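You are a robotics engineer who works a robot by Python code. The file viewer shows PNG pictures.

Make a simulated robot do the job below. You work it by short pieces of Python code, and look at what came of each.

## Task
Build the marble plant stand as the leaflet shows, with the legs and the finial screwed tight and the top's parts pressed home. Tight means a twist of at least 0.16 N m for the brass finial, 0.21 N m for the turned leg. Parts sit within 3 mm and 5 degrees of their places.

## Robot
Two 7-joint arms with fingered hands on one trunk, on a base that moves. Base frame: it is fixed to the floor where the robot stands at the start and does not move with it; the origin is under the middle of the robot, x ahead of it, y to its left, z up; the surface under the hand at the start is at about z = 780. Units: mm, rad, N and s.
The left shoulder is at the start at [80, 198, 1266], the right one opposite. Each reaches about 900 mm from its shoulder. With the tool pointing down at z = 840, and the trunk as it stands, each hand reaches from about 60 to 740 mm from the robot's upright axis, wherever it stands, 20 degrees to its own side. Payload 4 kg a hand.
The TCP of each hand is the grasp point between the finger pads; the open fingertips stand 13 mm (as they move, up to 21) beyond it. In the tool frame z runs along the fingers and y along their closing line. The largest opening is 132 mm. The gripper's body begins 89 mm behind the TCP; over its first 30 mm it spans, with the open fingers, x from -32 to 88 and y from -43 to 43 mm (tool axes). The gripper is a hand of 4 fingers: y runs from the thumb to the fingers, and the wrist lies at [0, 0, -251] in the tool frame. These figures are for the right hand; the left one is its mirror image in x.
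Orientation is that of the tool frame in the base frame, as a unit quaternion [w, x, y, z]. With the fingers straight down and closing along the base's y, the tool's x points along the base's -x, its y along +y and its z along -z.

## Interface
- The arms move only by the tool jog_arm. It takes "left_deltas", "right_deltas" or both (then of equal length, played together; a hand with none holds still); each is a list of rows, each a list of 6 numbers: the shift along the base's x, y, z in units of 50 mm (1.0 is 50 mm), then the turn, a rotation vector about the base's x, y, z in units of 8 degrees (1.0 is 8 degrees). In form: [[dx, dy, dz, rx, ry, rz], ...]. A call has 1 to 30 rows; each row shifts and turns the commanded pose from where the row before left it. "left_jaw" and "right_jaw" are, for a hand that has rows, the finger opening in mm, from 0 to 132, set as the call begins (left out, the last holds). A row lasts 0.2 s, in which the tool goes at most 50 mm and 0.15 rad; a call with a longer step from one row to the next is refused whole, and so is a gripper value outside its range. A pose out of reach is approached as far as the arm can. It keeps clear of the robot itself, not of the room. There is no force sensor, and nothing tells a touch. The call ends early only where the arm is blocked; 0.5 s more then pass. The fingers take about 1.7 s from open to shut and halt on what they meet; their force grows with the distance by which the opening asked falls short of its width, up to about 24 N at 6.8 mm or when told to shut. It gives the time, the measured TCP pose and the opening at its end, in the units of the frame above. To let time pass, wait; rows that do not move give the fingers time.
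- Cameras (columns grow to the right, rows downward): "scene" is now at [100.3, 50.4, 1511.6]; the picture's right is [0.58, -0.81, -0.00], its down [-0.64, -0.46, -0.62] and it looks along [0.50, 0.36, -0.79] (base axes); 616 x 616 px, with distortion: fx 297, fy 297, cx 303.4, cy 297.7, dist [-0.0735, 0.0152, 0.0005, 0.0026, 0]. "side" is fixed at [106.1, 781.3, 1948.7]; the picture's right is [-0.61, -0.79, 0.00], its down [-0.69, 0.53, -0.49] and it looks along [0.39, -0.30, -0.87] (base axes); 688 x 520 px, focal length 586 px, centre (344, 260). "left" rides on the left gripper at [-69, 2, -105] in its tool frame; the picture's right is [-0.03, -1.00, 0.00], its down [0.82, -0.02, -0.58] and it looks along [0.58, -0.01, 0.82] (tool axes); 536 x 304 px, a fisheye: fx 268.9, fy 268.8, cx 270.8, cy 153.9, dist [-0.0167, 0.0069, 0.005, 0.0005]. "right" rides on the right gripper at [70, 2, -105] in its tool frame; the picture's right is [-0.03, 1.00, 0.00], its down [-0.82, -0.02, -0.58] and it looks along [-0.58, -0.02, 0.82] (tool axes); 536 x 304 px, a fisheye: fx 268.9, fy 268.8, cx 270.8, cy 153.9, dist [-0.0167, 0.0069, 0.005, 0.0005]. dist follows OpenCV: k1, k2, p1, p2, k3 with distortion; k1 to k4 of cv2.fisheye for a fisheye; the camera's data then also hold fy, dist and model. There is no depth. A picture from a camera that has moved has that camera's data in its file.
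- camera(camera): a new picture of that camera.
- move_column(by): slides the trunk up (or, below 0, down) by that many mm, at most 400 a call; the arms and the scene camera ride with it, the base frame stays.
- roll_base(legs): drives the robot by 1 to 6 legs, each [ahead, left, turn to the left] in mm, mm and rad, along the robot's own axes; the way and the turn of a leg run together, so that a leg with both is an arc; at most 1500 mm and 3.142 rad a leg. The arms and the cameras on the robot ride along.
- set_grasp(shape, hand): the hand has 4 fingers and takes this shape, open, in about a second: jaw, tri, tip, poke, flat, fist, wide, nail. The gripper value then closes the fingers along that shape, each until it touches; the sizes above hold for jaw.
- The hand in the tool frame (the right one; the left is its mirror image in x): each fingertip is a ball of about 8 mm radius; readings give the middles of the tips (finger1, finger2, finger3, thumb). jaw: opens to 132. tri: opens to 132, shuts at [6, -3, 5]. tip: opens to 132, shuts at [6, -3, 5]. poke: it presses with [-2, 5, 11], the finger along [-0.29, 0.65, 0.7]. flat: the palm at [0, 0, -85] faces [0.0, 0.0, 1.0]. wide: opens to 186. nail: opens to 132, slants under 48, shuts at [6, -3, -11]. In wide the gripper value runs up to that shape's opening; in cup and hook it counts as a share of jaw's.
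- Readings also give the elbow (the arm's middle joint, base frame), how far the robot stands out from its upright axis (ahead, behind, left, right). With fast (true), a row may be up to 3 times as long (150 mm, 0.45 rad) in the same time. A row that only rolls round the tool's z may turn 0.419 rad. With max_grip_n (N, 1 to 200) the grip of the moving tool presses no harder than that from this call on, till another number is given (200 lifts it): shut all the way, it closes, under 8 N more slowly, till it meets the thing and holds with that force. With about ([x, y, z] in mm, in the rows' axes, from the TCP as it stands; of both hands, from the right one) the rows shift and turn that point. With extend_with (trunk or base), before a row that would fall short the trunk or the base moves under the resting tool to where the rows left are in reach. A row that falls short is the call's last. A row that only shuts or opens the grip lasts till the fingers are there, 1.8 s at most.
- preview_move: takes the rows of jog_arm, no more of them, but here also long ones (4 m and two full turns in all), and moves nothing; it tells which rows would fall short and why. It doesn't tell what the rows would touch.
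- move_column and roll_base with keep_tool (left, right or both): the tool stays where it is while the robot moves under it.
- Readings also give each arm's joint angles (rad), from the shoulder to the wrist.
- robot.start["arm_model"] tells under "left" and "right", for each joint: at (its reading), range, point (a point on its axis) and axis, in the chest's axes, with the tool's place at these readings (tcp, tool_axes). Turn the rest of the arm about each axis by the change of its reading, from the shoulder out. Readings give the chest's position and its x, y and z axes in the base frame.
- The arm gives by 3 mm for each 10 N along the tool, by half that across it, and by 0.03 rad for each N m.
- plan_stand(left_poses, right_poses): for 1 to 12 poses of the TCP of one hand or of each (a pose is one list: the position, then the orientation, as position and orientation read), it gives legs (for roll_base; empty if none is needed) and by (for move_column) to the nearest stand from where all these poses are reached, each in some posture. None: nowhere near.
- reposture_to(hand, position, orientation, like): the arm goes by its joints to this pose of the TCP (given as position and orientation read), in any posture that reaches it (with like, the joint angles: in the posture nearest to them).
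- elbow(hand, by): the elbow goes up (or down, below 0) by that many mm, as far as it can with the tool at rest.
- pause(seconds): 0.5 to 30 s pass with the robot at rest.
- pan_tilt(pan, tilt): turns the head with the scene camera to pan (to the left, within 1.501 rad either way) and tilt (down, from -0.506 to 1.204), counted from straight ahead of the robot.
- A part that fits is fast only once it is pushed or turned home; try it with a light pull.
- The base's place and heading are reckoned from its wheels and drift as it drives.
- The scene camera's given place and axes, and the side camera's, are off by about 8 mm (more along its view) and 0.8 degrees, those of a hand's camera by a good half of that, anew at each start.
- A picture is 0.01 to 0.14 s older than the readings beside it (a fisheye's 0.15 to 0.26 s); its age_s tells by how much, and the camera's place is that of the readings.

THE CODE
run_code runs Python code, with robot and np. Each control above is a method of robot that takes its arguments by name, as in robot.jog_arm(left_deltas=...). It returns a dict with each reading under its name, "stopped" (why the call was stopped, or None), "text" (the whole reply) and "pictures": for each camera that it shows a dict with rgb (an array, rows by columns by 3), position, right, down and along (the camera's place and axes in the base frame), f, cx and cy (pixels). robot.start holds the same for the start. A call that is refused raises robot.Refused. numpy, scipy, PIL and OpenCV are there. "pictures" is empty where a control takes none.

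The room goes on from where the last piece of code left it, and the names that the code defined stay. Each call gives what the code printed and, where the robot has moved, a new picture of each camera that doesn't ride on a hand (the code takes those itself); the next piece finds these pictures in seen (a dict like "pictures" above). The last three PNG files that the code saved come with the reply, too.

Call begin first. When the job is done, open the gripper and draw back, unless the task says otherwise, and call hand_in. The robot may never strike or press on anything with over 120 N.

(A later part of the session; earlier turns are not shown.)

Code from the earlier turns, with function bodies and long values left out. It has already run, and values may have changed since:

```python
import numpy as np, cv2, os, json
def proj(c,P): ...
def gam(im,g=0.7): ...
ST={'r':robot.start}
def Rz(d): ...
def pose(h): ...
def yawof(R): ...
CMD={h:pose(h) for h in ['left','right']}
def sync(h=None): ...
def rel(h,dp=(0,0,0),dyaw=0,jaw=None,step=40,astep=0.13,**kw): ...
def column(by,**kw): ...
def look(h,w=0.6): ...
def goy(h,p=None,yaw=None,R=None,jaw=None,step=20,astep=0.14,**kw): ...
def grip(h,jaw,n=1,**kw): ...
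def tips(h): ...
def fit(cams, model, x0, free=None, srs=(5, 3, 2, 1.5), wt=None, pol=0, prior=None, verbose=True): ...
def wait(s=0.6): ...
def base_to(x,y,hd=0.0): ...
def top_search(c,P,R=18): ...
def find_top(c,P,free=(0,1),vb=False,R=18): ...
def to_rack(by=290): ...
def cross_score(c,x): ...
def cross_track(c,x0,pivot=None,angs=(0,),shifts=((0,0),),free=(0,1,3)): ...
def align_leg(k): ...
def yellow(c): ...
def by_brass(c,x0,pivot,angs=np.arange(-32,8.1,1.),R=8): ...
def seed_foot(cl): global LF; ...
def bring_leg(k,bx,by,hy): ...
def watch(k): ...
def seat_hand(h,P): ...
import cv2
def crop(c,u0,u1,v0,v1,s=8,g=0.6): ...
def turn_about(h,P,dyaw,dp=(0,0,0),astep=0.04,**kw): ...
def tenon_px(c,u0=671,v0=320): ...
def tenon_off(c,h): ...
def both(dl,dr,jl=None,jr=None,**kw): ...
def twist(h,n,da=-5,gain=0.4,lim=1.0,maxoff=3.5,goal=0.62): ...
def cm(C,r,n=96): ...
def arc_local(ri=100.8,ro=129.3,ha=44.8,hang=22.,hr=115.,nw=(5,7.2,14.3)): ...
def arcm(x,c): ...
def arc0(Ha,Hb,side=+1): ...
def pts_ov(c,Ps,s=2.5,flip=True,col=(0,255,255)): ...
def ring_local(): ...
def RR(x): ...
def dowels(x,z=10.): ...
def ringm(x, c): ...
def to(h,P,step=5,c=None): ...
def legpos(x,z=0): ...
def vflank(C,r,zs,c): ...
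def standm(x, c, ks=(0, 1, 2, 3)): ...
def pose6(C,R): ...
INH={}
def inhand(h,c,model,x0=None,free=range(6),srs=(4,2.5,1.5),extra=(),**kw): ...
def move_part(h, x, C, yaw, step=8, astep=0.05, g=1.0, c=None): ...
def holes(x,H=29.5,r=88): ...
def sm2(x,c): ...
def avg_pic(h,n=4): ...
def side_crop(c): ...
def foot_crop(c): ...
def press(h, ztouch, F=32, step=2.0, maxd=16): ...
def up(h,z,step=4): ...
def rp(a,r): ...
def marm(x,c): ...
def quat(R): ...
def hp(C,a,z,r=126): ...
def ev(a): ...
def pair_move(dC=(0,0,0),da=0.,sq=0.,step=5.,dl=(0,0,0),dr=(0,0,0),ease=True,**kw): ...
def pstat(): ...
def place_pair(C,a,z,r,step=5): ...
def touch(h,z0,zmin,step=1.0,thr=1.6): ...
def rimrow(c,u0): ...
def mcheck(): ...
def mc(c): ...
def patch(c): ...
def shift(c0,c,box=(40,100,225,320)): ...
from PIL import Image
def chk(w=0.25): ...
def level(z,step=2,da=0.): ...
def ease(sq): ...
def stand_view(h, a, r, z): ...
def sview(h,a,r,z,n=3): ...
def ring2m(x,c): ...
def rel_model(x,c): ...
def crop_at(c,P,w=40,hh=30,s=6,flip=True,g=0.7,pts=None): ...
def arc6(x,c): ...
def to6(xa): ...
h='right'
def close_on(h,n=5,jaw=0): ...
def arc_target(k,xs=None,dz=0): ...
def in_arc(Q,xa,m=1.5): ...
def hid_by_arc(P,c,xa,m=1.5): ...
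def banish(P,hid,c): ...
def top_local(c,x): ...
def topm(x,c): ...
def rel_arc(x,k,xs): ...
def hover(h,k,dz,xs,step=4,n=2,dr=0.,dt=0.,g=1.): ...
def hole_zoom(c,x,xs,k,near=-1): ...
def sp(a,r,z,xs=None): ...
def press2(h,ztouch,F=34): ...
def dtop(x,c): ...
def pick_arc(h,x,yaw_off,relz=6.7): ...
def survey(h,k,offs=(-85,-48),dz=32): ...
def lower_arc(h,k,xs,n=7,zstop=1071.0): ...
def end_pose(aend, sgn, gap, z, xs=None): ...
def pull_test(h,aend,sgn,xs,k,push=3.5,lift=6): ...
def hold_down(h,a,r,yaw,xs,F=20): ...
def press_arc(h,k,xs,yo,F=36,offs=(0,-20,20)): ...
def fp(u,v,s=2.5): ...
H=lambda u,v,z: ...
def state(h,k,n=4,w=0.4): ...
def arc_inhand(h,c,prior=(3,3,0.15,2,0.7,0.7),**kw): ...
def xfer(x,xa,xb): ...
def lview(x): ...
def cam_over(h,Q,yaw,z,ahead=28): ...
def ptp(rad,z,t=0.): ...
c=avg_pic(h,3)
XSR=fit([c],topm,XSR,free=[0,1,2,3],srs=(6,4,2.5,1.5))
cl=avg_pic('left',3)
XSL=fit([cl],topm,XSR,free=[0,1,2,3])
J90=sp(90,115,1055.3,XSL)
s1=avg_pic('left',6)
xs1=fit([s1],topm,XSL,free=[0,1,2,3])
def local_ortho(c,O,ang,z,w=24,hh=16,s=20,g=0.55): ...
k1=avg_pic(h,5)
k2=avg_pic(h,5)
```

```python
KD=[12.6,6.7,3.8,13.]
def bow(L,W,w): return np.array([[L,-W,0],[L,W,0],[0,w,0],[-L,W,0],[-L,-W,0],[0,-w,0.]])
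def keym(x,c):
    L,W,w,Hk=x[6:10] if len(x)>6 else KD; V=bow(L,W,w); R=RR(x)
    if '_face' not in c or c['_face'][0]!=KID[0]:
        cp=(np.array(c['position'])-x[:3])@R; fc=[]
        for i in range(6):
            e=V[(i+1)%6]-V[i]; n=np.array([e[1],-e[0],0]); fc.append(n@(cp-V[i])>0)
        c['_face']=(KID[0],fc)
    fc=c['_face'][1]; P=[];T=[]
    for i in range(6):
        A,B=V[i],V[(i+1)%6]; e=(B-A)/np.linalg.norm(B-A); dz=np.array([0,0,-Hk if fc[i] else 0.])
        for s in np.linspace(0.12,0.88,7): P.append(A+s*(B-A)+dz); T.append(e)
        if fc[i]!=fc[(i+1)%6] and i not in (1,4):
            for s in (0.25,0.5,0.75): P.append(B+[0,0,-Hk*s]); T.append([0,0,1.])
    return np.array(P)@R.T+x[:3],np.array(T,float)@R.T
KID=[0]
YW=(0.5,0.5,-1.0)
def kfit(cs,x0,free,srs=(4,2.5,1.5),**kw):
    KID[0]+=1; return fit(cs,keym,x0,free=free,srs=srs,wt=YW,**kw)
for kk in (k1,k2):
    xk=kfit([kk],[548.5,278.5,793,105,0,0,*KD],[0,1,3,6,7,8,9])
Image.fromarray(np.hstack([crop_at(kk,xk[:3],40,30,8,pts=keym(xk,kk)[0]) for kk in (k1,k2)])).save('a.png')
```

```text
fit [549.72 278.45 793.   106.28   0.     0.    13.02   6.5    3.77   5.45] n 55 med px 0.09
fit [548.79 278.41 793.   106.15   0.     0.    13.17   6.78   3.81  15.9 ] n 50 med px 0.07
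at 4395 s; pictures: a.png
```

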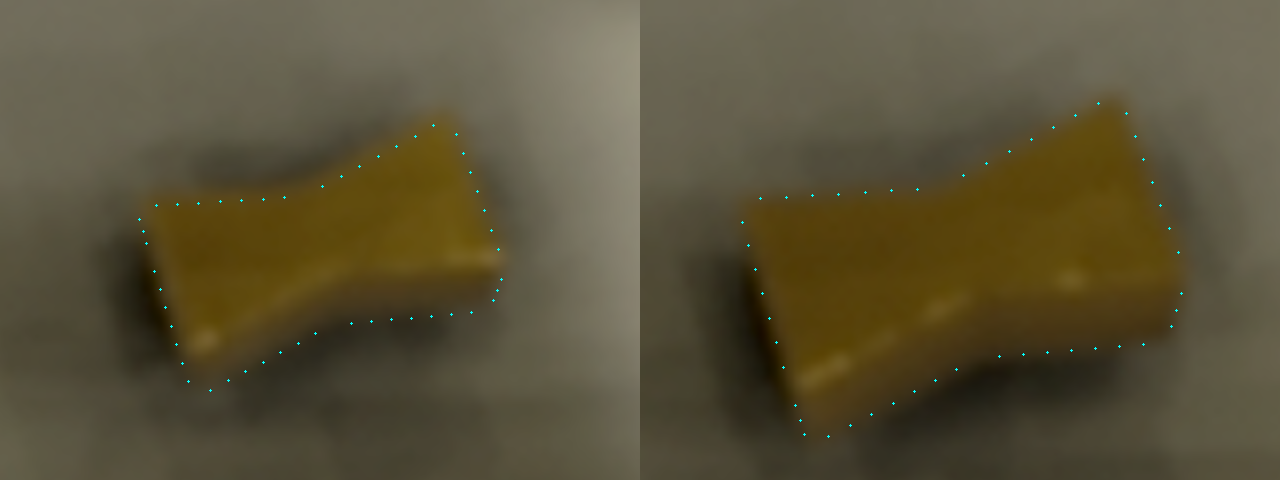

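```python
KD=[13.0,6.7,3.8,14.]
def key_tcp(h,xk,yaw,z): return np.array([xk[0],xk[1],z])-18*ev(yaw if h=='left' else yaw+180)
xk=kfit([k2],[548.8,278.4,793,106.2,0,0],[0,1,3]); yw=xk[3]-90
goy(h,key_tcp(h,xk,yw,822),yw,step=5,jaw=0,max_grip_n=5); wait(2); to(h,key_tcp(h,xk,yw,813),step=3); print(tips(h).tolist())
c=look(h); e0=c['kp'][2]-CMD[h][0][2]
for i in range(9):
    rel(h,[0,0,-1.0],step=1); c=look(h,0.3); lag=c['kp'][2]-CMD[h][0][2]-e0; print(round(c['kp'][2],1),round(lag,1),end=' | ')
    if lag>2.2: break
up(h,815); grip(h,40); wait(1.0); c=avg_pic(h,3); xk=kfit([c],xk,[0,1,3])
Image.fromarray(gam(pts_ov(c,[keym(xk,c)[0]]),0.8)).save('b.png')
```

```text
fit [548.73 278.41 793.   106.23   0.     0.  ] n 46 med px 0.14
[[18.1, 5.3, 4.4], [-18.3, 6.5, 4.5], [-17.8, -5.2, 6.3], [18.6, -5.7, 4.3]]
811.5 0.0 | 811.1 0.6 | 810.6 1.2 | 810.5 2.0 | 811.0 3.5 | fit [549.07 279.48 793.   106.05   0.     0.  ] n 43 med px 0.10
at 4408 s; pictures: scene, side, b.png
```

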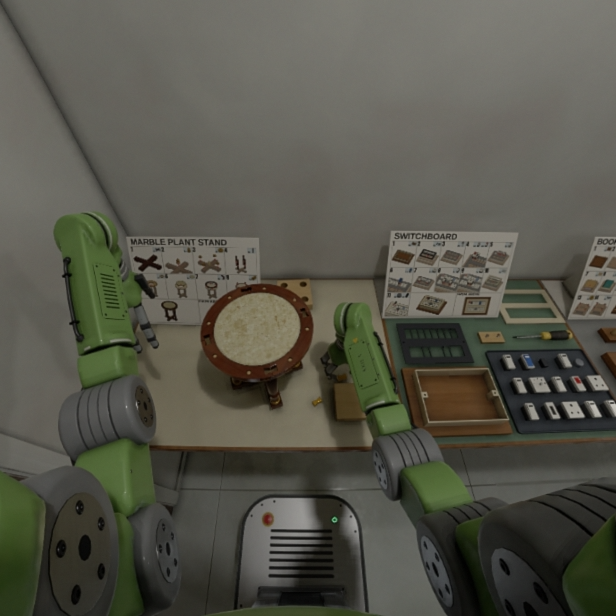

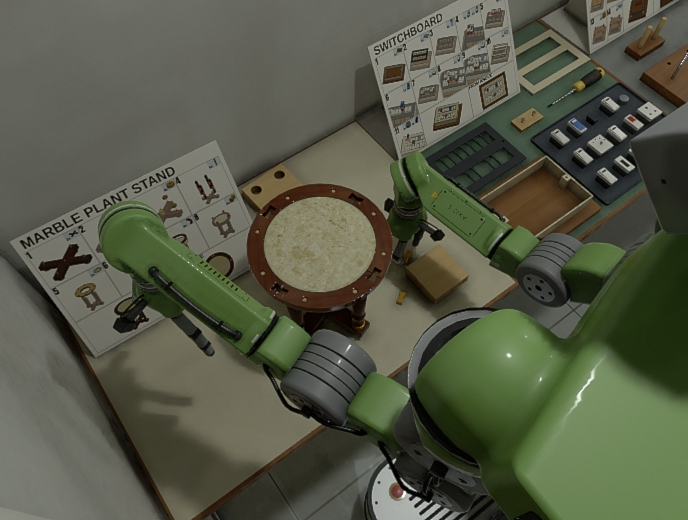

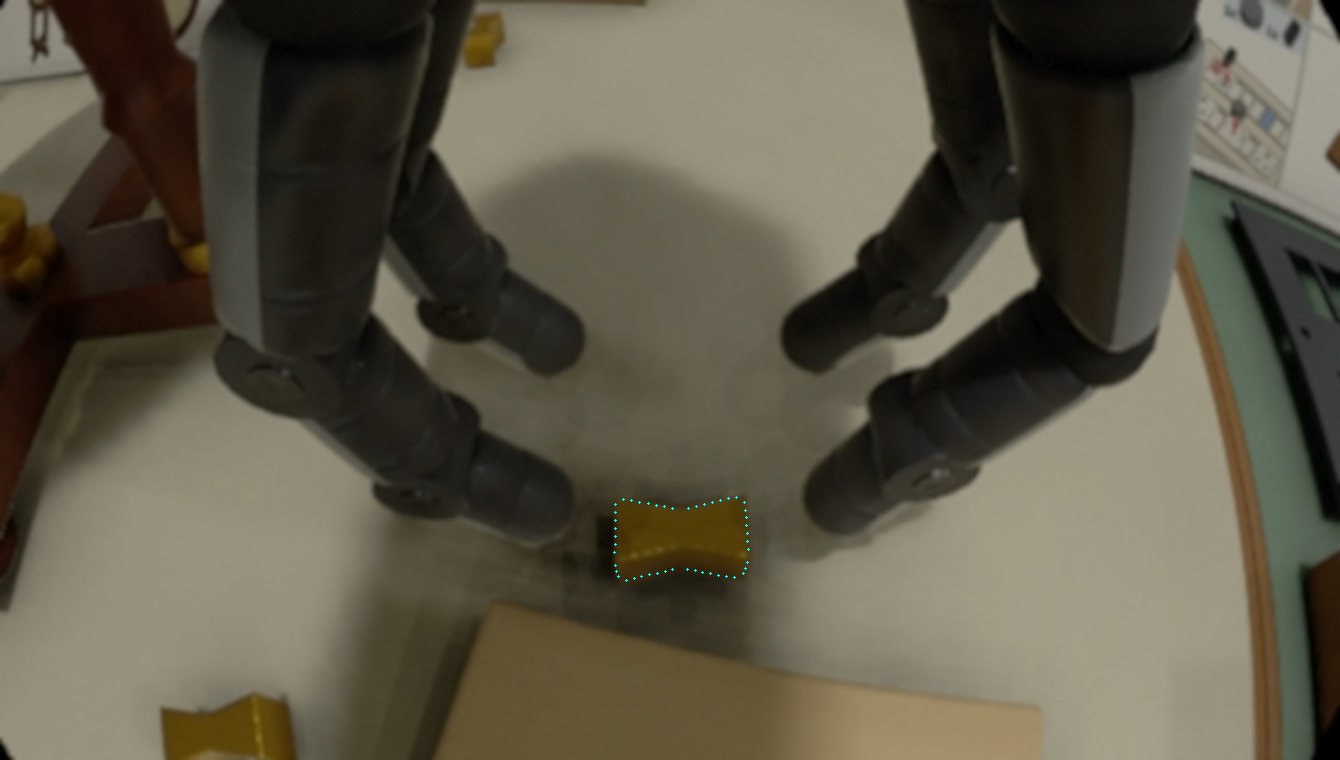

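```python
KD=[12.85,6.65,3.8,16.]; KZ=794.6
def key_state(h,c,x0=None,free=(0,1,2,3),prior=(3,3,0.7,3),**kw):
    KID[0]+=1; return inhand(h,c,keym,x0,free=free,wt=YW,prior=prior,**kw)
def pick_key(h,xk,zg=799.2,zs=(806,None),n=5):
    sg=1 if h=='right' else -1
    for z in zs:
        c=avg_pic(h,2) if wait(0.5) else None; xk=kfit([c],np.r_[xk[:2],KZ,xk[3],0,0],[0,1,3],verbose=False)
        yw=yawof(c['kR']); dy=(xk[3]-90-yw+90)%180-90
        rel(h,key_tcp(h,xk,yw+dy,z or zg)-c['kp'],dyaw=dy,step=2)
    for it in range(3):
        c=avg_pic(h,2) if wait(0.5) else None; xk=kfit([c],np.r_[xk[:2],c['kp'][2]-(zg-KZ),xk[3],0,0],[0,1,3],verbose=False); r=c['kR'].T@(xk[:3]-c['kp']); print(np.round(c['kp'],1),'rel',np.round(r,2),'yaw %.1f'%((xk[3]-yawof(c['kR']))%180-90))
        d=np.array([r[0]-18.3*sg,r[1],0]); dz=zg-c['kp'][2]
        if abs(d[0])<0.5 and abs(d[1])<1.2 and abs(dz)<0.9: break
        if it<2: rel(h,c['kR']@d+[0,0,dz],step=0.7)
    print(close_on(h,n,17)); c=look(h); xk=key_state(h,c,xk)
    rel(h,[0,0,12],step=2); c=avg_pic(h,3) if wait(1.0) else None; xk=key_state(h,c); print(np.round(c['kp'],1),np.round(INH[h][0],2),ST['r'][h+'_width'],tips(h).tolist())
    return c,xk
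c,xk=pick_key(h,xk)
Image.fromarray(np.vstack([gam(pts_ov(c,[keym(xk,c)[0]]),0.8),crop_at(c,xk[:3],67,25,10,pts=keym(xk,c)[0])])).save('b.png')
```

```text
[564.6 283.5 798. ] rel [16.52 -0.66  4.65] yaw 0.2
[568.5 285.  800.7] rel [20.93 -0.68  4.67] yaw -0.4
[566.  283.5 800. ] rel [18.17 -0.18  4.65] yaw 0.0
[21.8, 20.7, 20.7]
fit [548.68 278.26 795.28 106.27   0.     0.  ] n 20 med px 0.06
fit [548.53 277.06 804.49 105.58   0.01  -0.05] n 34 med px 0.16
[565.2 281.9 811.1] [17.32 -0.15  6.65] 20.6 [[18.1, 19.3, 5.6], [-18.0, 10.1, 3.7], [-17.7, -9.6, 2.6], [19.4, -18.8, 4.7]]
at 4421 s; pictures: scene, side, b.png
```

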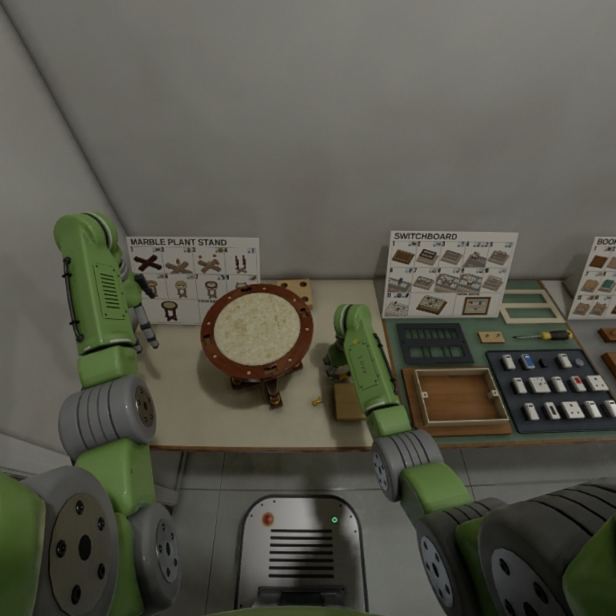

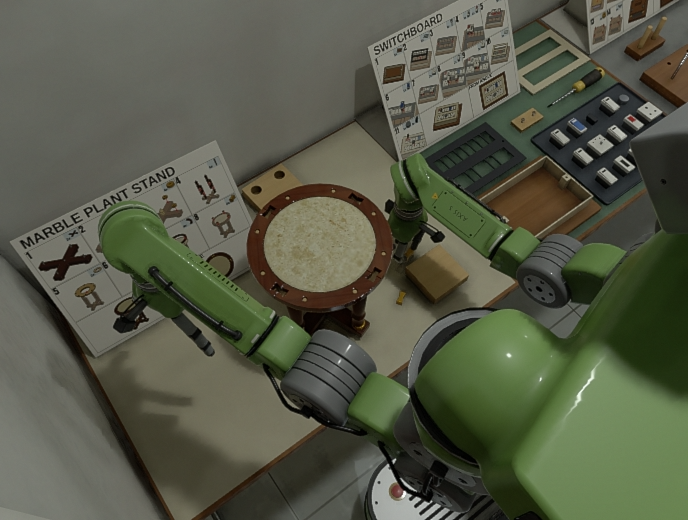

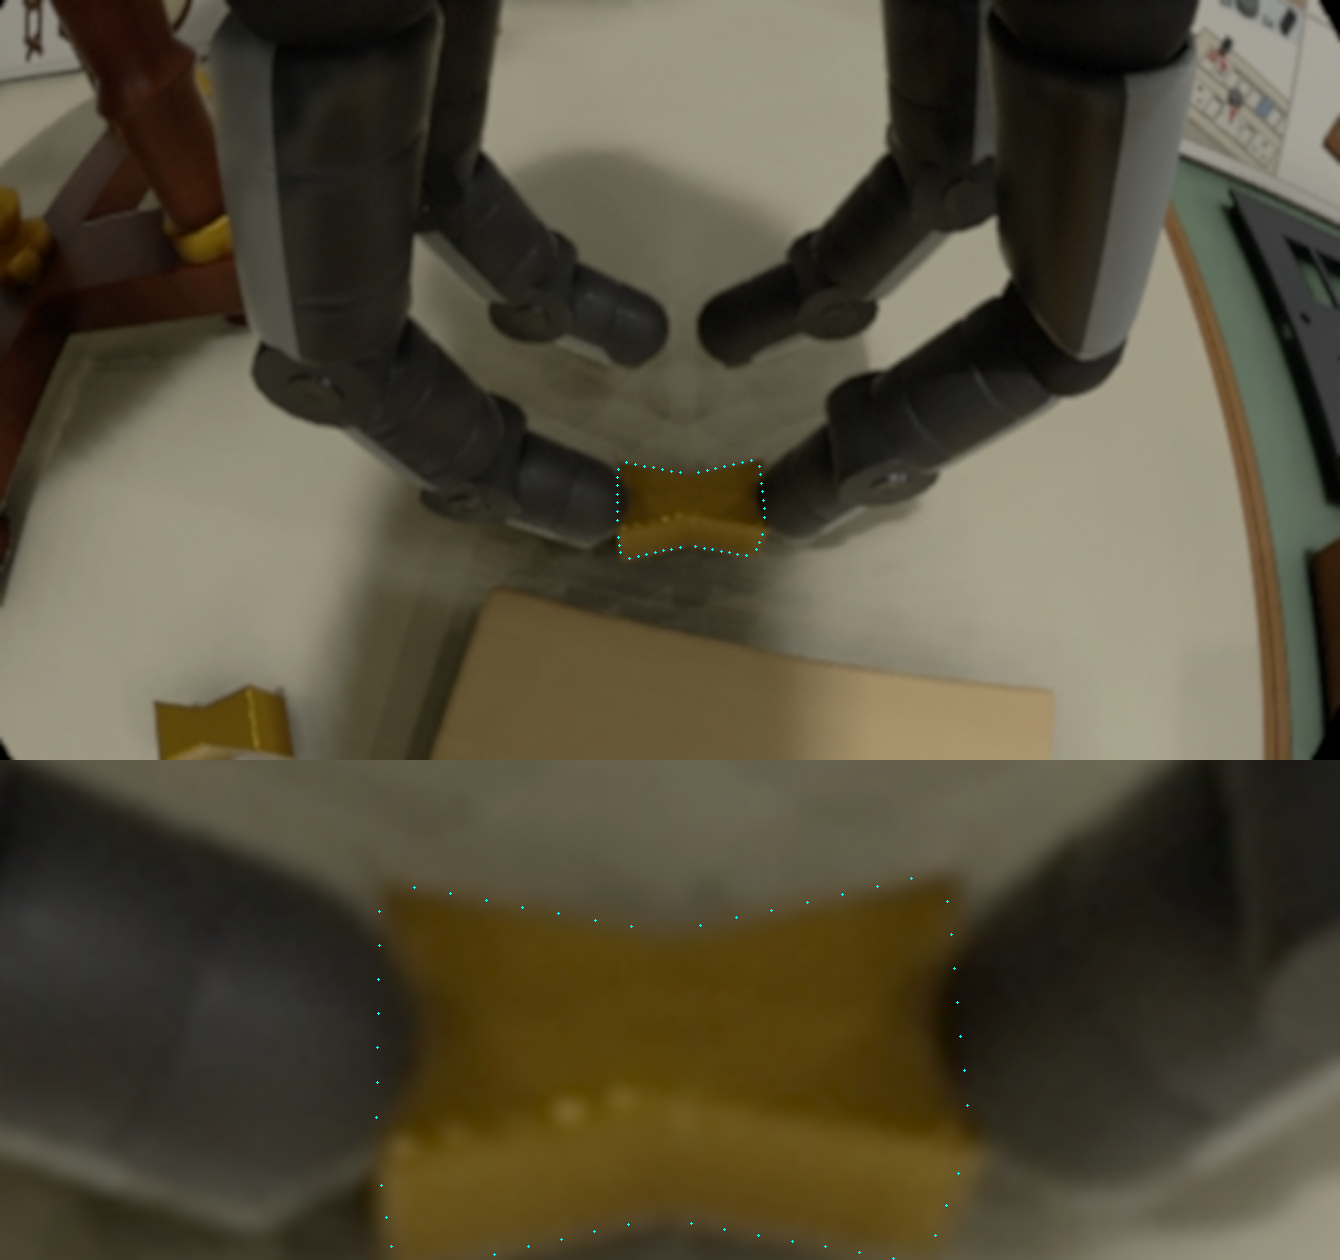

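```python
ca=avg_pic(h,4); wait(10); cb=avg_pic(h,4)
def kshift(a,b):
    A=yellow(a); B=yellow(b); box=(slice(70,130),slice(220,300))
    out=[]
    for m in (A[box],B[box]):
        ys,xs_=np.nonzero(m>0.5); out.append((round(xs_.mean(),2),round(ys.mean(),2),len(ys)))
    return out
print(kshift(ca,cb),ST['r']['right_width'])
for cc in (ca,cb): key_state(h,cc)
Image.fromarray(np.vstack([crop_at(cc,xk[:3],67,25,10) for cc in (ca,cb)])).save('b.png')
```

```text
[(np.float64(38.78), np.float64(29.25), 1956), (np.float64(38.82), np.float64(29.27), 1943)] 20.6
fit [548.54 277.07 804.38 105.72   0.01  -0.05] n 35 med px 0.09
fit [548.68 277.1  804.14 105.76   0.01  -0.05] n 35 med px 0.10
at 4431 s; pictures: scene, side, b.png
```

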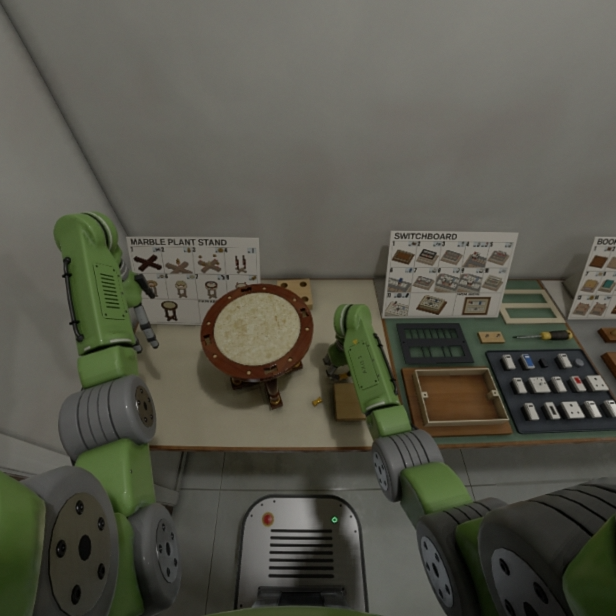

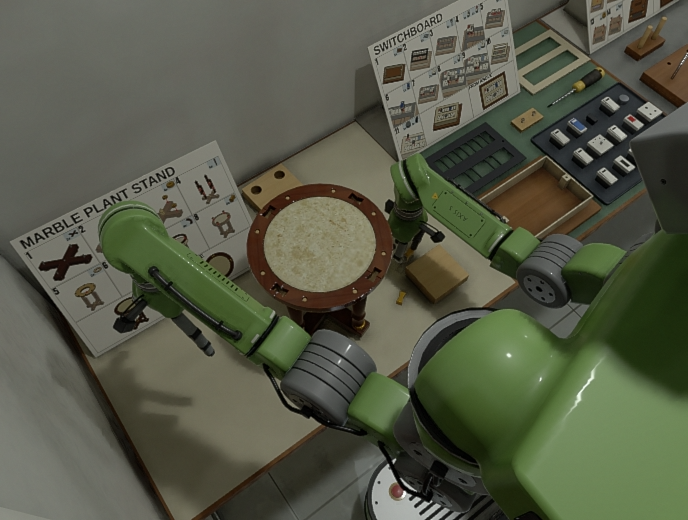

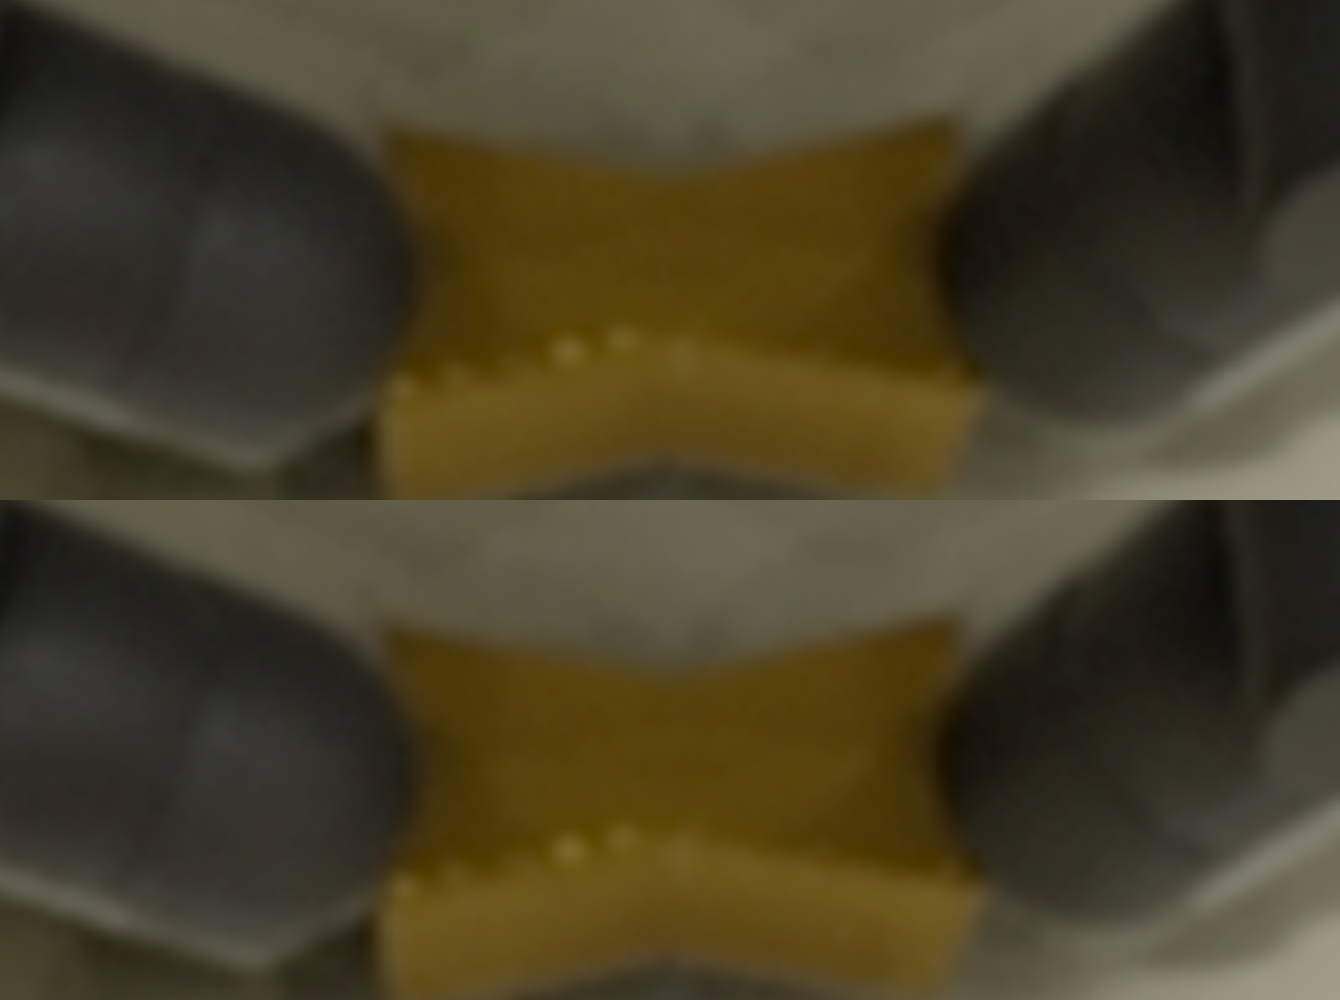

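```python
def key_fix(h,c,zin=5.3,**kw):
    p,R=INH[h]; INH[h]=(np.array([p[0]+(p[2]-zin)*0.47*np.sign(p[0]),p[1],zin]),R)
    return key_state(h,c,free=(0,1,3),prior=(3,3,3),**kw)
xk=key_fix(h,cb); print(INH[h][0])
rel(h,[10,-20,60],step=6); goy(h,[590,250,1040],None,step=10)
column(50); wait(0.8); sync(); print(pose(h)[0],ST['r']['chest position'])
XSR=np.array([557.6,502.3,1041.5,19.3,0,0])
def slot_pose(j,xs): return np.array([*sp(j,115,xs[2]+14,xs),xs[3]+j+90])
def key_hover(h,j,dz,S=None,dr=0.,dt=0.,step=4,n=1,verbose=True):
    S=slot_pose(j,XSR) if S is None else S
    for i in range(n):
        c=look(h); x=key_fix(h,c,verbose=False); C=S[:3]+[0,0,KD[3]+dz]+dr*ev(S[3]-90)+dt*ev(S[3]); dy=(S[3]-x[3]+90)%180-90
        dp=C+Rz(dy)@(c['kp']-x[:3])-c['kp']; rel(h,dp,dyaw=dy,step=step,astep=0.06)
    wait(0.6); c=avg_pic(h,4); x=key_fix(h,c,verbose=False)
    if verbose: print('key vs slot [r,t,dz,yaw]',key_rel(x,S),np.round(INH[h][0],1))
    return c,x
def key_rel(x,S):
    d=Rz(90-S[3])@(x[:3]-S[:3]); return np.round([d[0],d[1],d[2]-KD[3],(x[3]-S[3]+90)%180-90],2)
goy(h,[600,300,1100],-70.7,step=10,astep=0.08)
j=-90; c,x=key_hover(h,j,20,dr=14,step=8); c,x=key_hover(h,j,8,dr=14,step=3)
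xs=fit([c],topm,XSR,free=[0,1,2,3]); S=slot_pose(j,xs)
Image.fromarray(np.vstack([gam(pts_ov(c,[topm(xs,c)[0]]),0.7),local_ortho(c,S,yawof(c['kR'])-90,S[2],w=33.5,hh=16,s=20,g=0.45)])).save('a.png')
```

```text
fit [548.02 276.84 805.84 105.72   0.01  -0.05] n 34 med px 0.21
[17.92 -0.2   5.3 ]
[ 590.7  247.6 1071.7] [63.2, 403.3, 1430.0]
key vs slot [r,t,dz,yaw] [11.79  0.98 20.38 -0.42] [18.8 -0.9  5.3]
key vs slot [r,t,dz,yaw] [13.47 -2.07  6.49 -0.12] [18.8 -0.7  5.3]
fit [ 558.27  501.95 1040.41   19.5     0.      0.  ] n 96 med px 0.31
at 4450 s; pictures: scene, side, a.png
```

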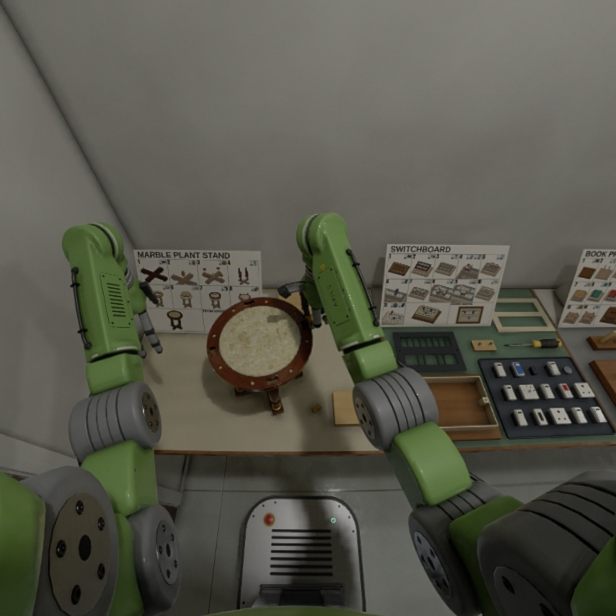

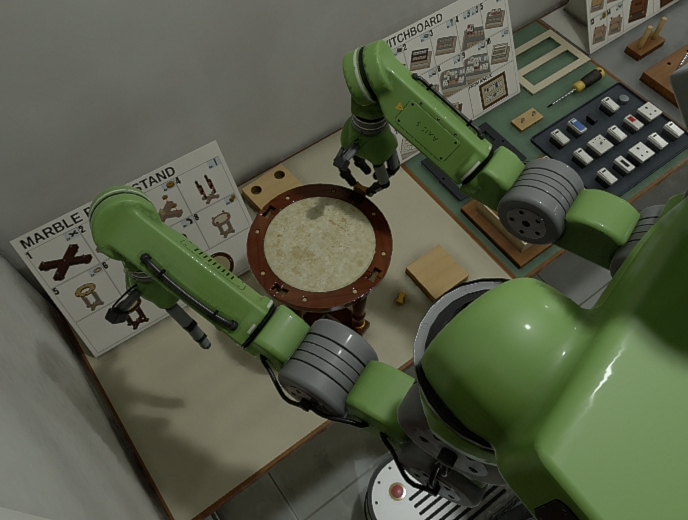

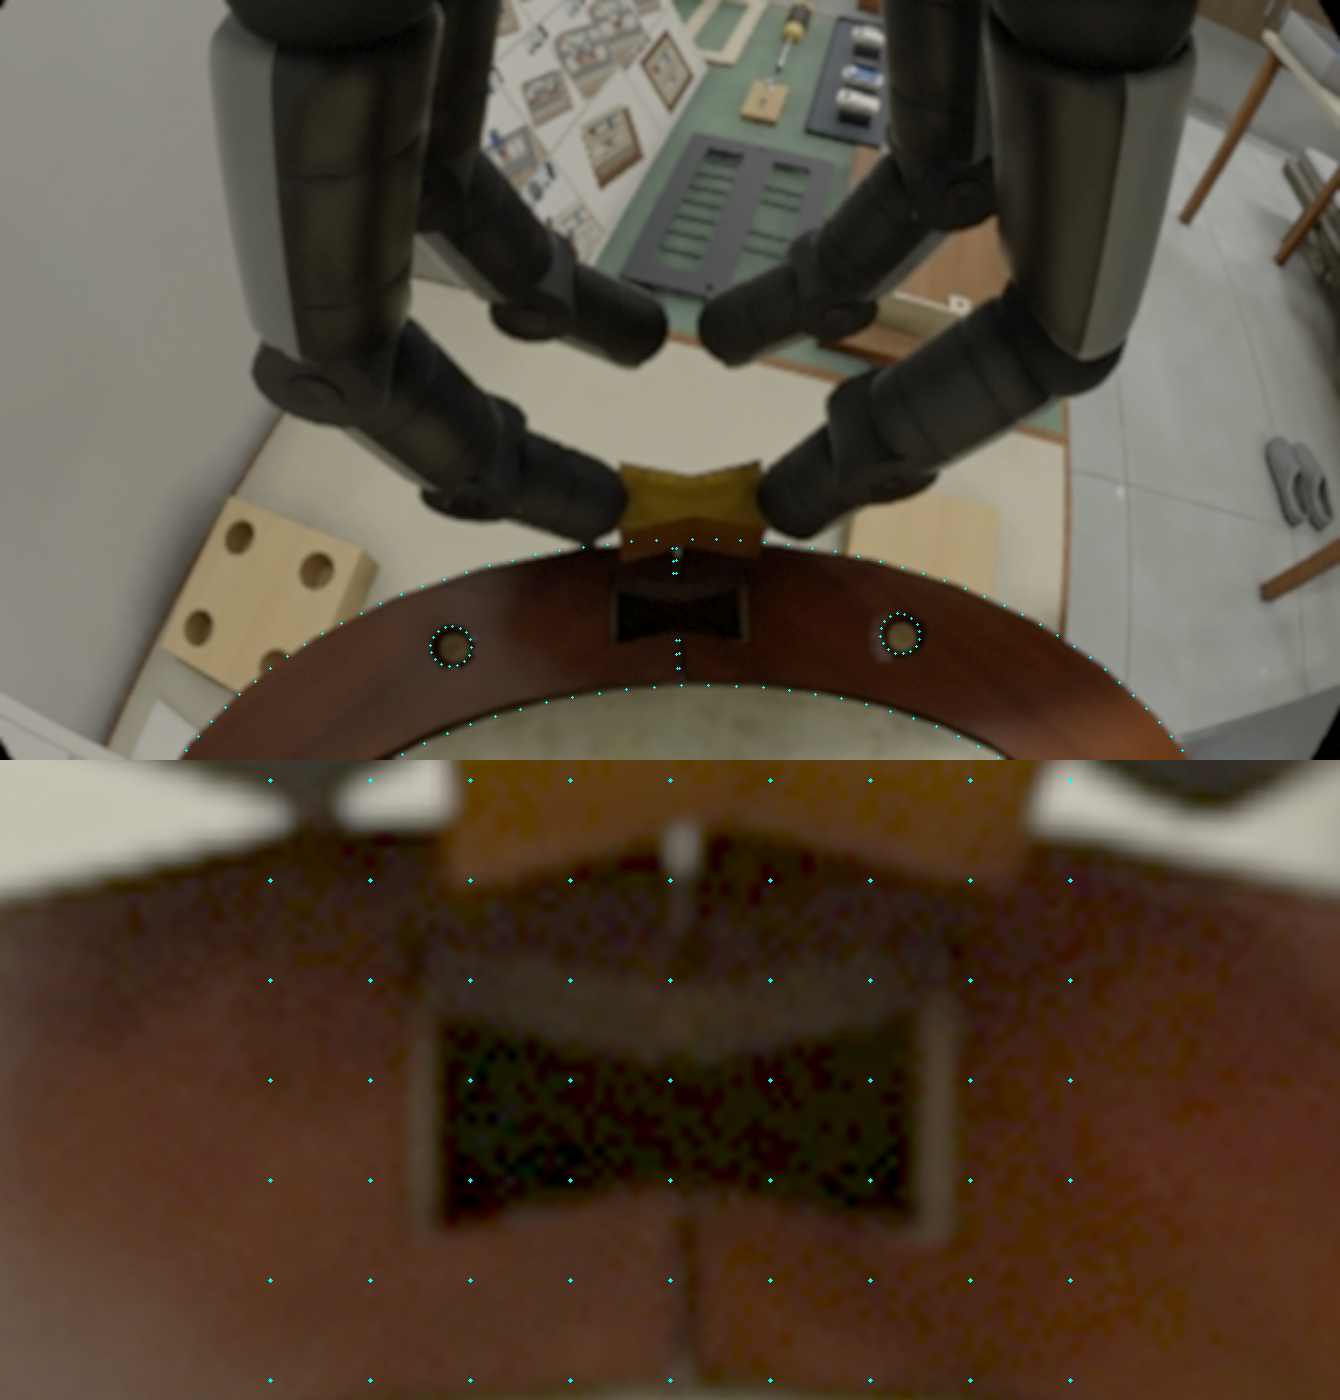

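```python
SOFF={-90:(-0.45,-0.58)}
def slot_in(c,j,xs0=None):
    xs=fit([c],topm,XSR if xs0 is None else xs0,free=[0,1,2,3],prior=(2,2,0.5,0.5),verbose=False); S=slot_pose(j,xs); o=SOFF.get(j,(0,0)); S[:3]+=o[0]*ev(S[3]-90)+o[1]*ev(S[3]); return S
def key_view(c,S,x=None):
    yw=yawof(c['kR'])+(-90 if c['hand']=='right' else 90); im=local_ortho(c,S,yw,S[2],w=22,hh=13,s=15,g=0.45)
    V=bow(13.7,7.65,4.9); V=(V@Rz(S[3]-yw).T)
    for i in range(6):
        for s in np.linspace(0,1,8):
            p=V[i]+s*(V[(i+1)%6]-V[i]); cv2.circle(im,(int((p[0]+22)*15),int((13-p[1])*15)),1,(255,0,255),-1)
    return im
def kstate(h,j,n=4,w=0.5):
    wait(w); c=avg_pic(h,n); x=key_fix(h,c,verbose=False); S=slot_in(c,j)
    print(np.round(c['kp'],1),'cmd z %.1f'%CMD[h][0][2],'key vs slot',key_rel(x,S),'inhand',np.round(INH[h][0],1)); return c,x,S
def kcorrect(h,x,S,dz,g=1.0,step=1.0):
    C=S[:3]+[0,0,KD[3]+dz]; dy=(S[3]-x[3]+90)%180-90; v=CMD[h][0]-x[:3]
    rel(h,g*(C-x[:3])+(Rz(g*dy)@v-v),dyaw=g*dy,step=step,astep=0.05)
S=slot_in(c,j); kcorrect(h,x,S,4.5,step=2); c,x,S=kstate(h,j); ims=[key_view(c,S)]
kcorrect(h,x,S,2.5,g=0.8,step=0.6); c,x,S=kstate(h,j); ims.append(key_view(c,S))
Image.fromarray(np.vstack([np.hstack(ims),crop_at(c,x[:3]-[0,0,10],66,30,10,pts=keym(x,c)[0],g=0.55)])).save('a.png')
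```

```text
[ 603.1  375.4 1080.5] cmd z 1080.5 key vs slot [ 1.25 -0.27  4.12  0.01] inhand [18.8 -0.6  5.3]
[ 603.5  377.7 1079.8] cmd z 1079.2 key vs slot [-0.63  0.95  3.6   0.49] inhand [18.7 -0.8  5.3]
at 4453 s; pictures: scene, side, a.png
```

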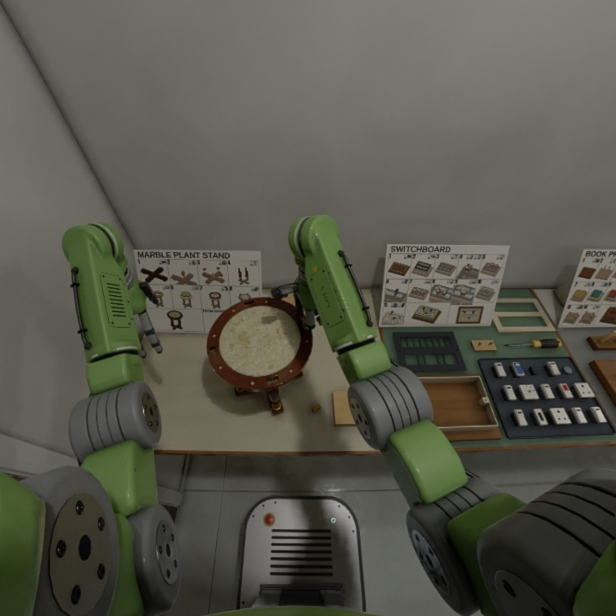

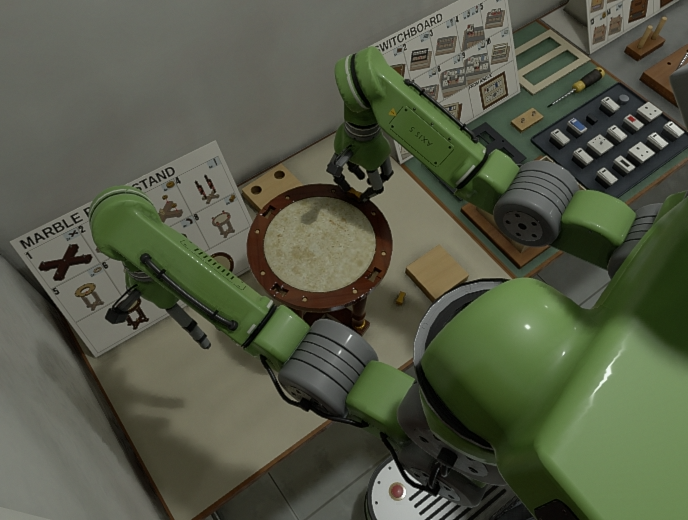

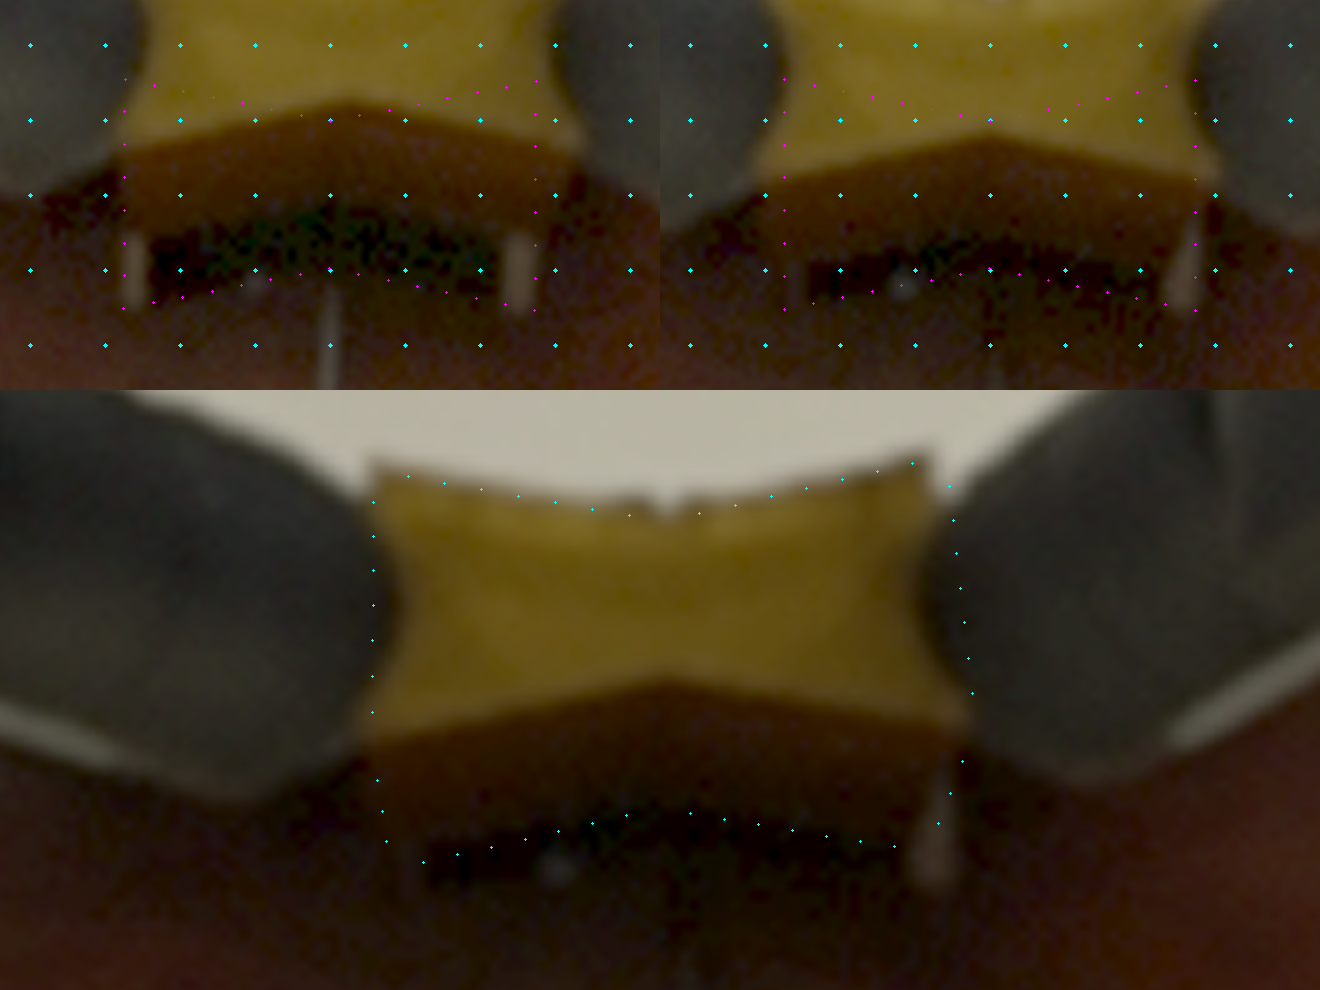

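```python
KD=[12.6,6.65,3.8,16.]
def key_settle(h,j,x,S,dz=1.8,tol=0.4,n=5):
    for i in range(n):
        e=key_rel(x,S)
        if abs(e[0])<tol and abs(e[1])<tol and abs(e[2]-dz)<0.8 and abs(e[3])<1.2: break
        kcorrect(h,x,S,dz,g=0.55,step=0.35); c,x,S=kstate(h,j,3)
    return x,S
x,S=key_settle(h,j,x,S)
ims=[]
for i in range(4):
    rel(h,[0,0,-1.5],step=0.6); c,x,S=kstate(h,j,4,0.4); ims.append(key_view(c,S))
    if c['kp'][2]-CMD[h][0][2]>2.5: break
while len(ims)<4: ims.append(ims[-1]*0)
Image.fromarray(np.vstack([np.hstack(ims[:2]),np.hstack(ims[2:])])).save('a.png')
```

```text
[ 602.4  377.2 1079.3] cmd z 1078.2 key vs slot [-1.08 -0.97  3.04  2.05] inhand [18.5 -1.6  5.3]
[ 603.4  377.3 1078.9] cmd z 1077.5 key vs slot [ 0.17  0.15  2.09 -1.2 ] inhand [18.7 -1.3  5.3]
[ 603.8  377.2 1078.5] cmd z 1077.4 key vs slot [ 0.15  0.54  2.15 -0.95] inhand [18.7 -1.1  5.3]
[ 602.8  376.5 1078.7] cmd z 1077.2 key vs slot [ 0.53 -0.53  2.29 -0.74] inhand [18.8 -1.1  5.3]
[ 603.2  376.6 1077.8] cmd z 1076.9 key vs slot [ 0.56  0.39  1.48 -0.29] inhand [18.6 -0.9  5.3]
[ 602.7  376.8 1077.5] cmd z 1075.4 key vs slot [ 0.34 -0.68  0.64  0.1 ] inhand [18.2 -1.2  5.3]
[ 602.7  377.8 1076.2] cmd z 1073.9 key vs slot [ 0.31 -0.4   0.03  0.21] inhand [17.9 -1.4  5.3]
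[ 602.5  377.6 1074.6] cmd z 1072.4 key vs slot [ 0.57 -1.27 -1.91  0.99] inhand [17.5 -2.1  5.3]
[ 602.7  377.2 1074.3] cmd z 1070.9 key vs slot [ 0.51 -0.23 -2.02  0.14] inhand [17.7 -1.3  5.3]
at 4464 s; pictures: scene, side, a.png
```

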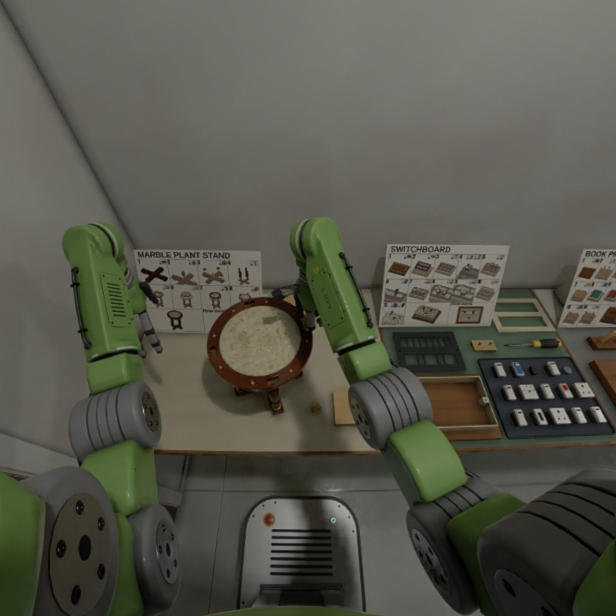

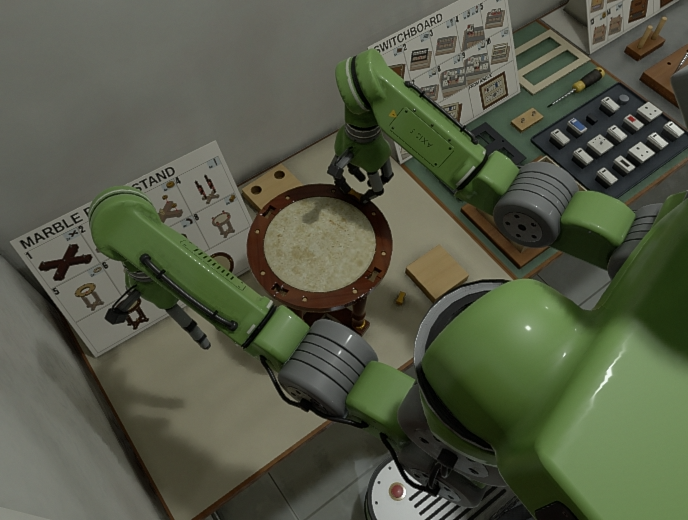

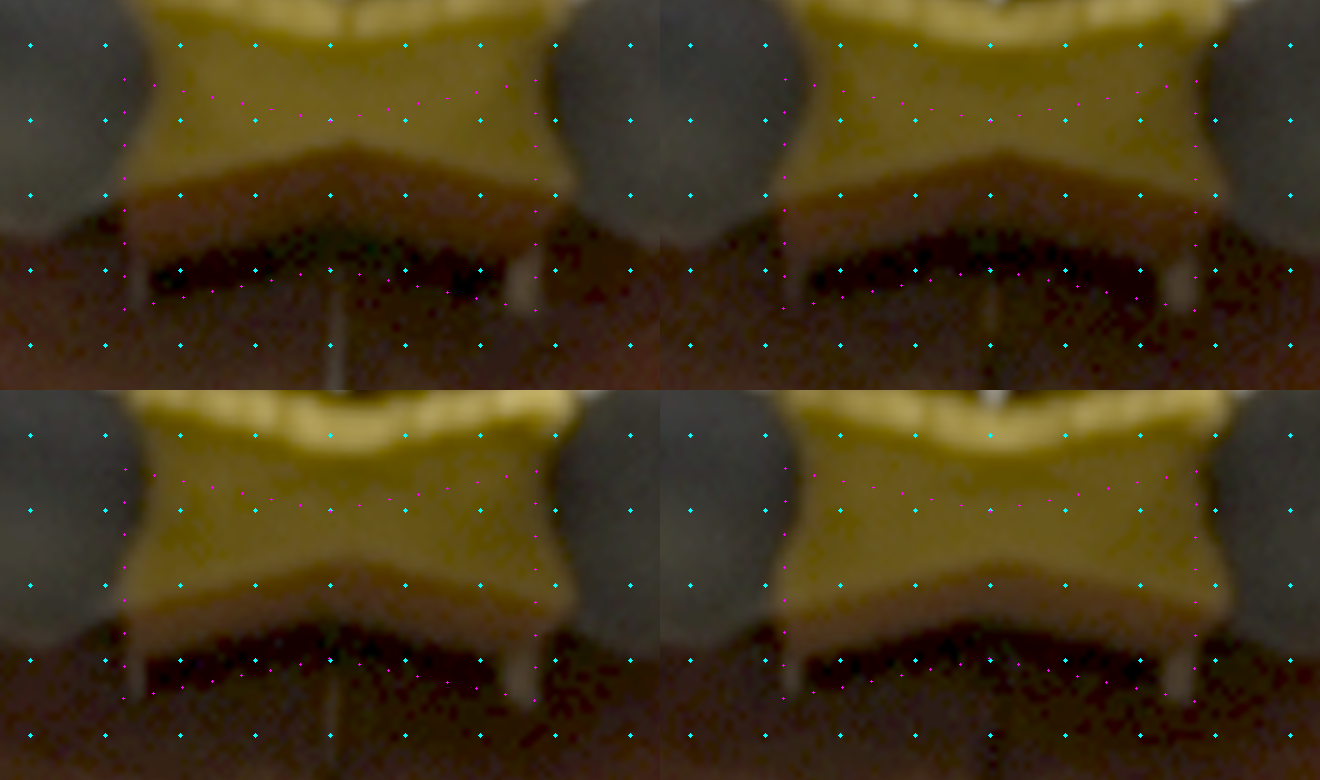

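```python
rel(h,[0,0,9],step=1); wait(1.5); c=avg_pic(h,6)
def keym2(x,c):
    # silhouette plus the top's edges toward the camera; no end faces
    L,W,w,Hk=x[6:10] if len(x)>6 else KD; V=bow(L,W,w); R=RR(x); cp=(np.array(c['position'])-x[:3])@R; P=[];T=[]
    for i in (1,2,4,5):
        A,B=V[i],V[(i+1)%6]; e=(B-A)/np.linalg.norm(B-A); near=(A[1]+B[1])*cp[1]>0
        for dz in ((0,-Hk) if near else (0,)):
            for s in np.linspace(0.15,0.85,7): P.append(A+s*(B-A)+[0,0,dz]); T.append(e)
    return np.array(P)@R.T+x[:3],np.array(T,float)@R.T
p,R=INH[h]; x0=pose6(c['kp']+c['kR']@p,c['kR']@R); print(x0)
Image.fromarray(crop_at(c,x0[:3]-[0,0,10],66,36,10,pts=keym2(x0,c)[0],g=0.5)).save('a.png')
```

```text
[ 596.78  393.74 1075.33   19.72   -0.18   -0.16]
at 4468 s; pictures: scene, side, a.png
```

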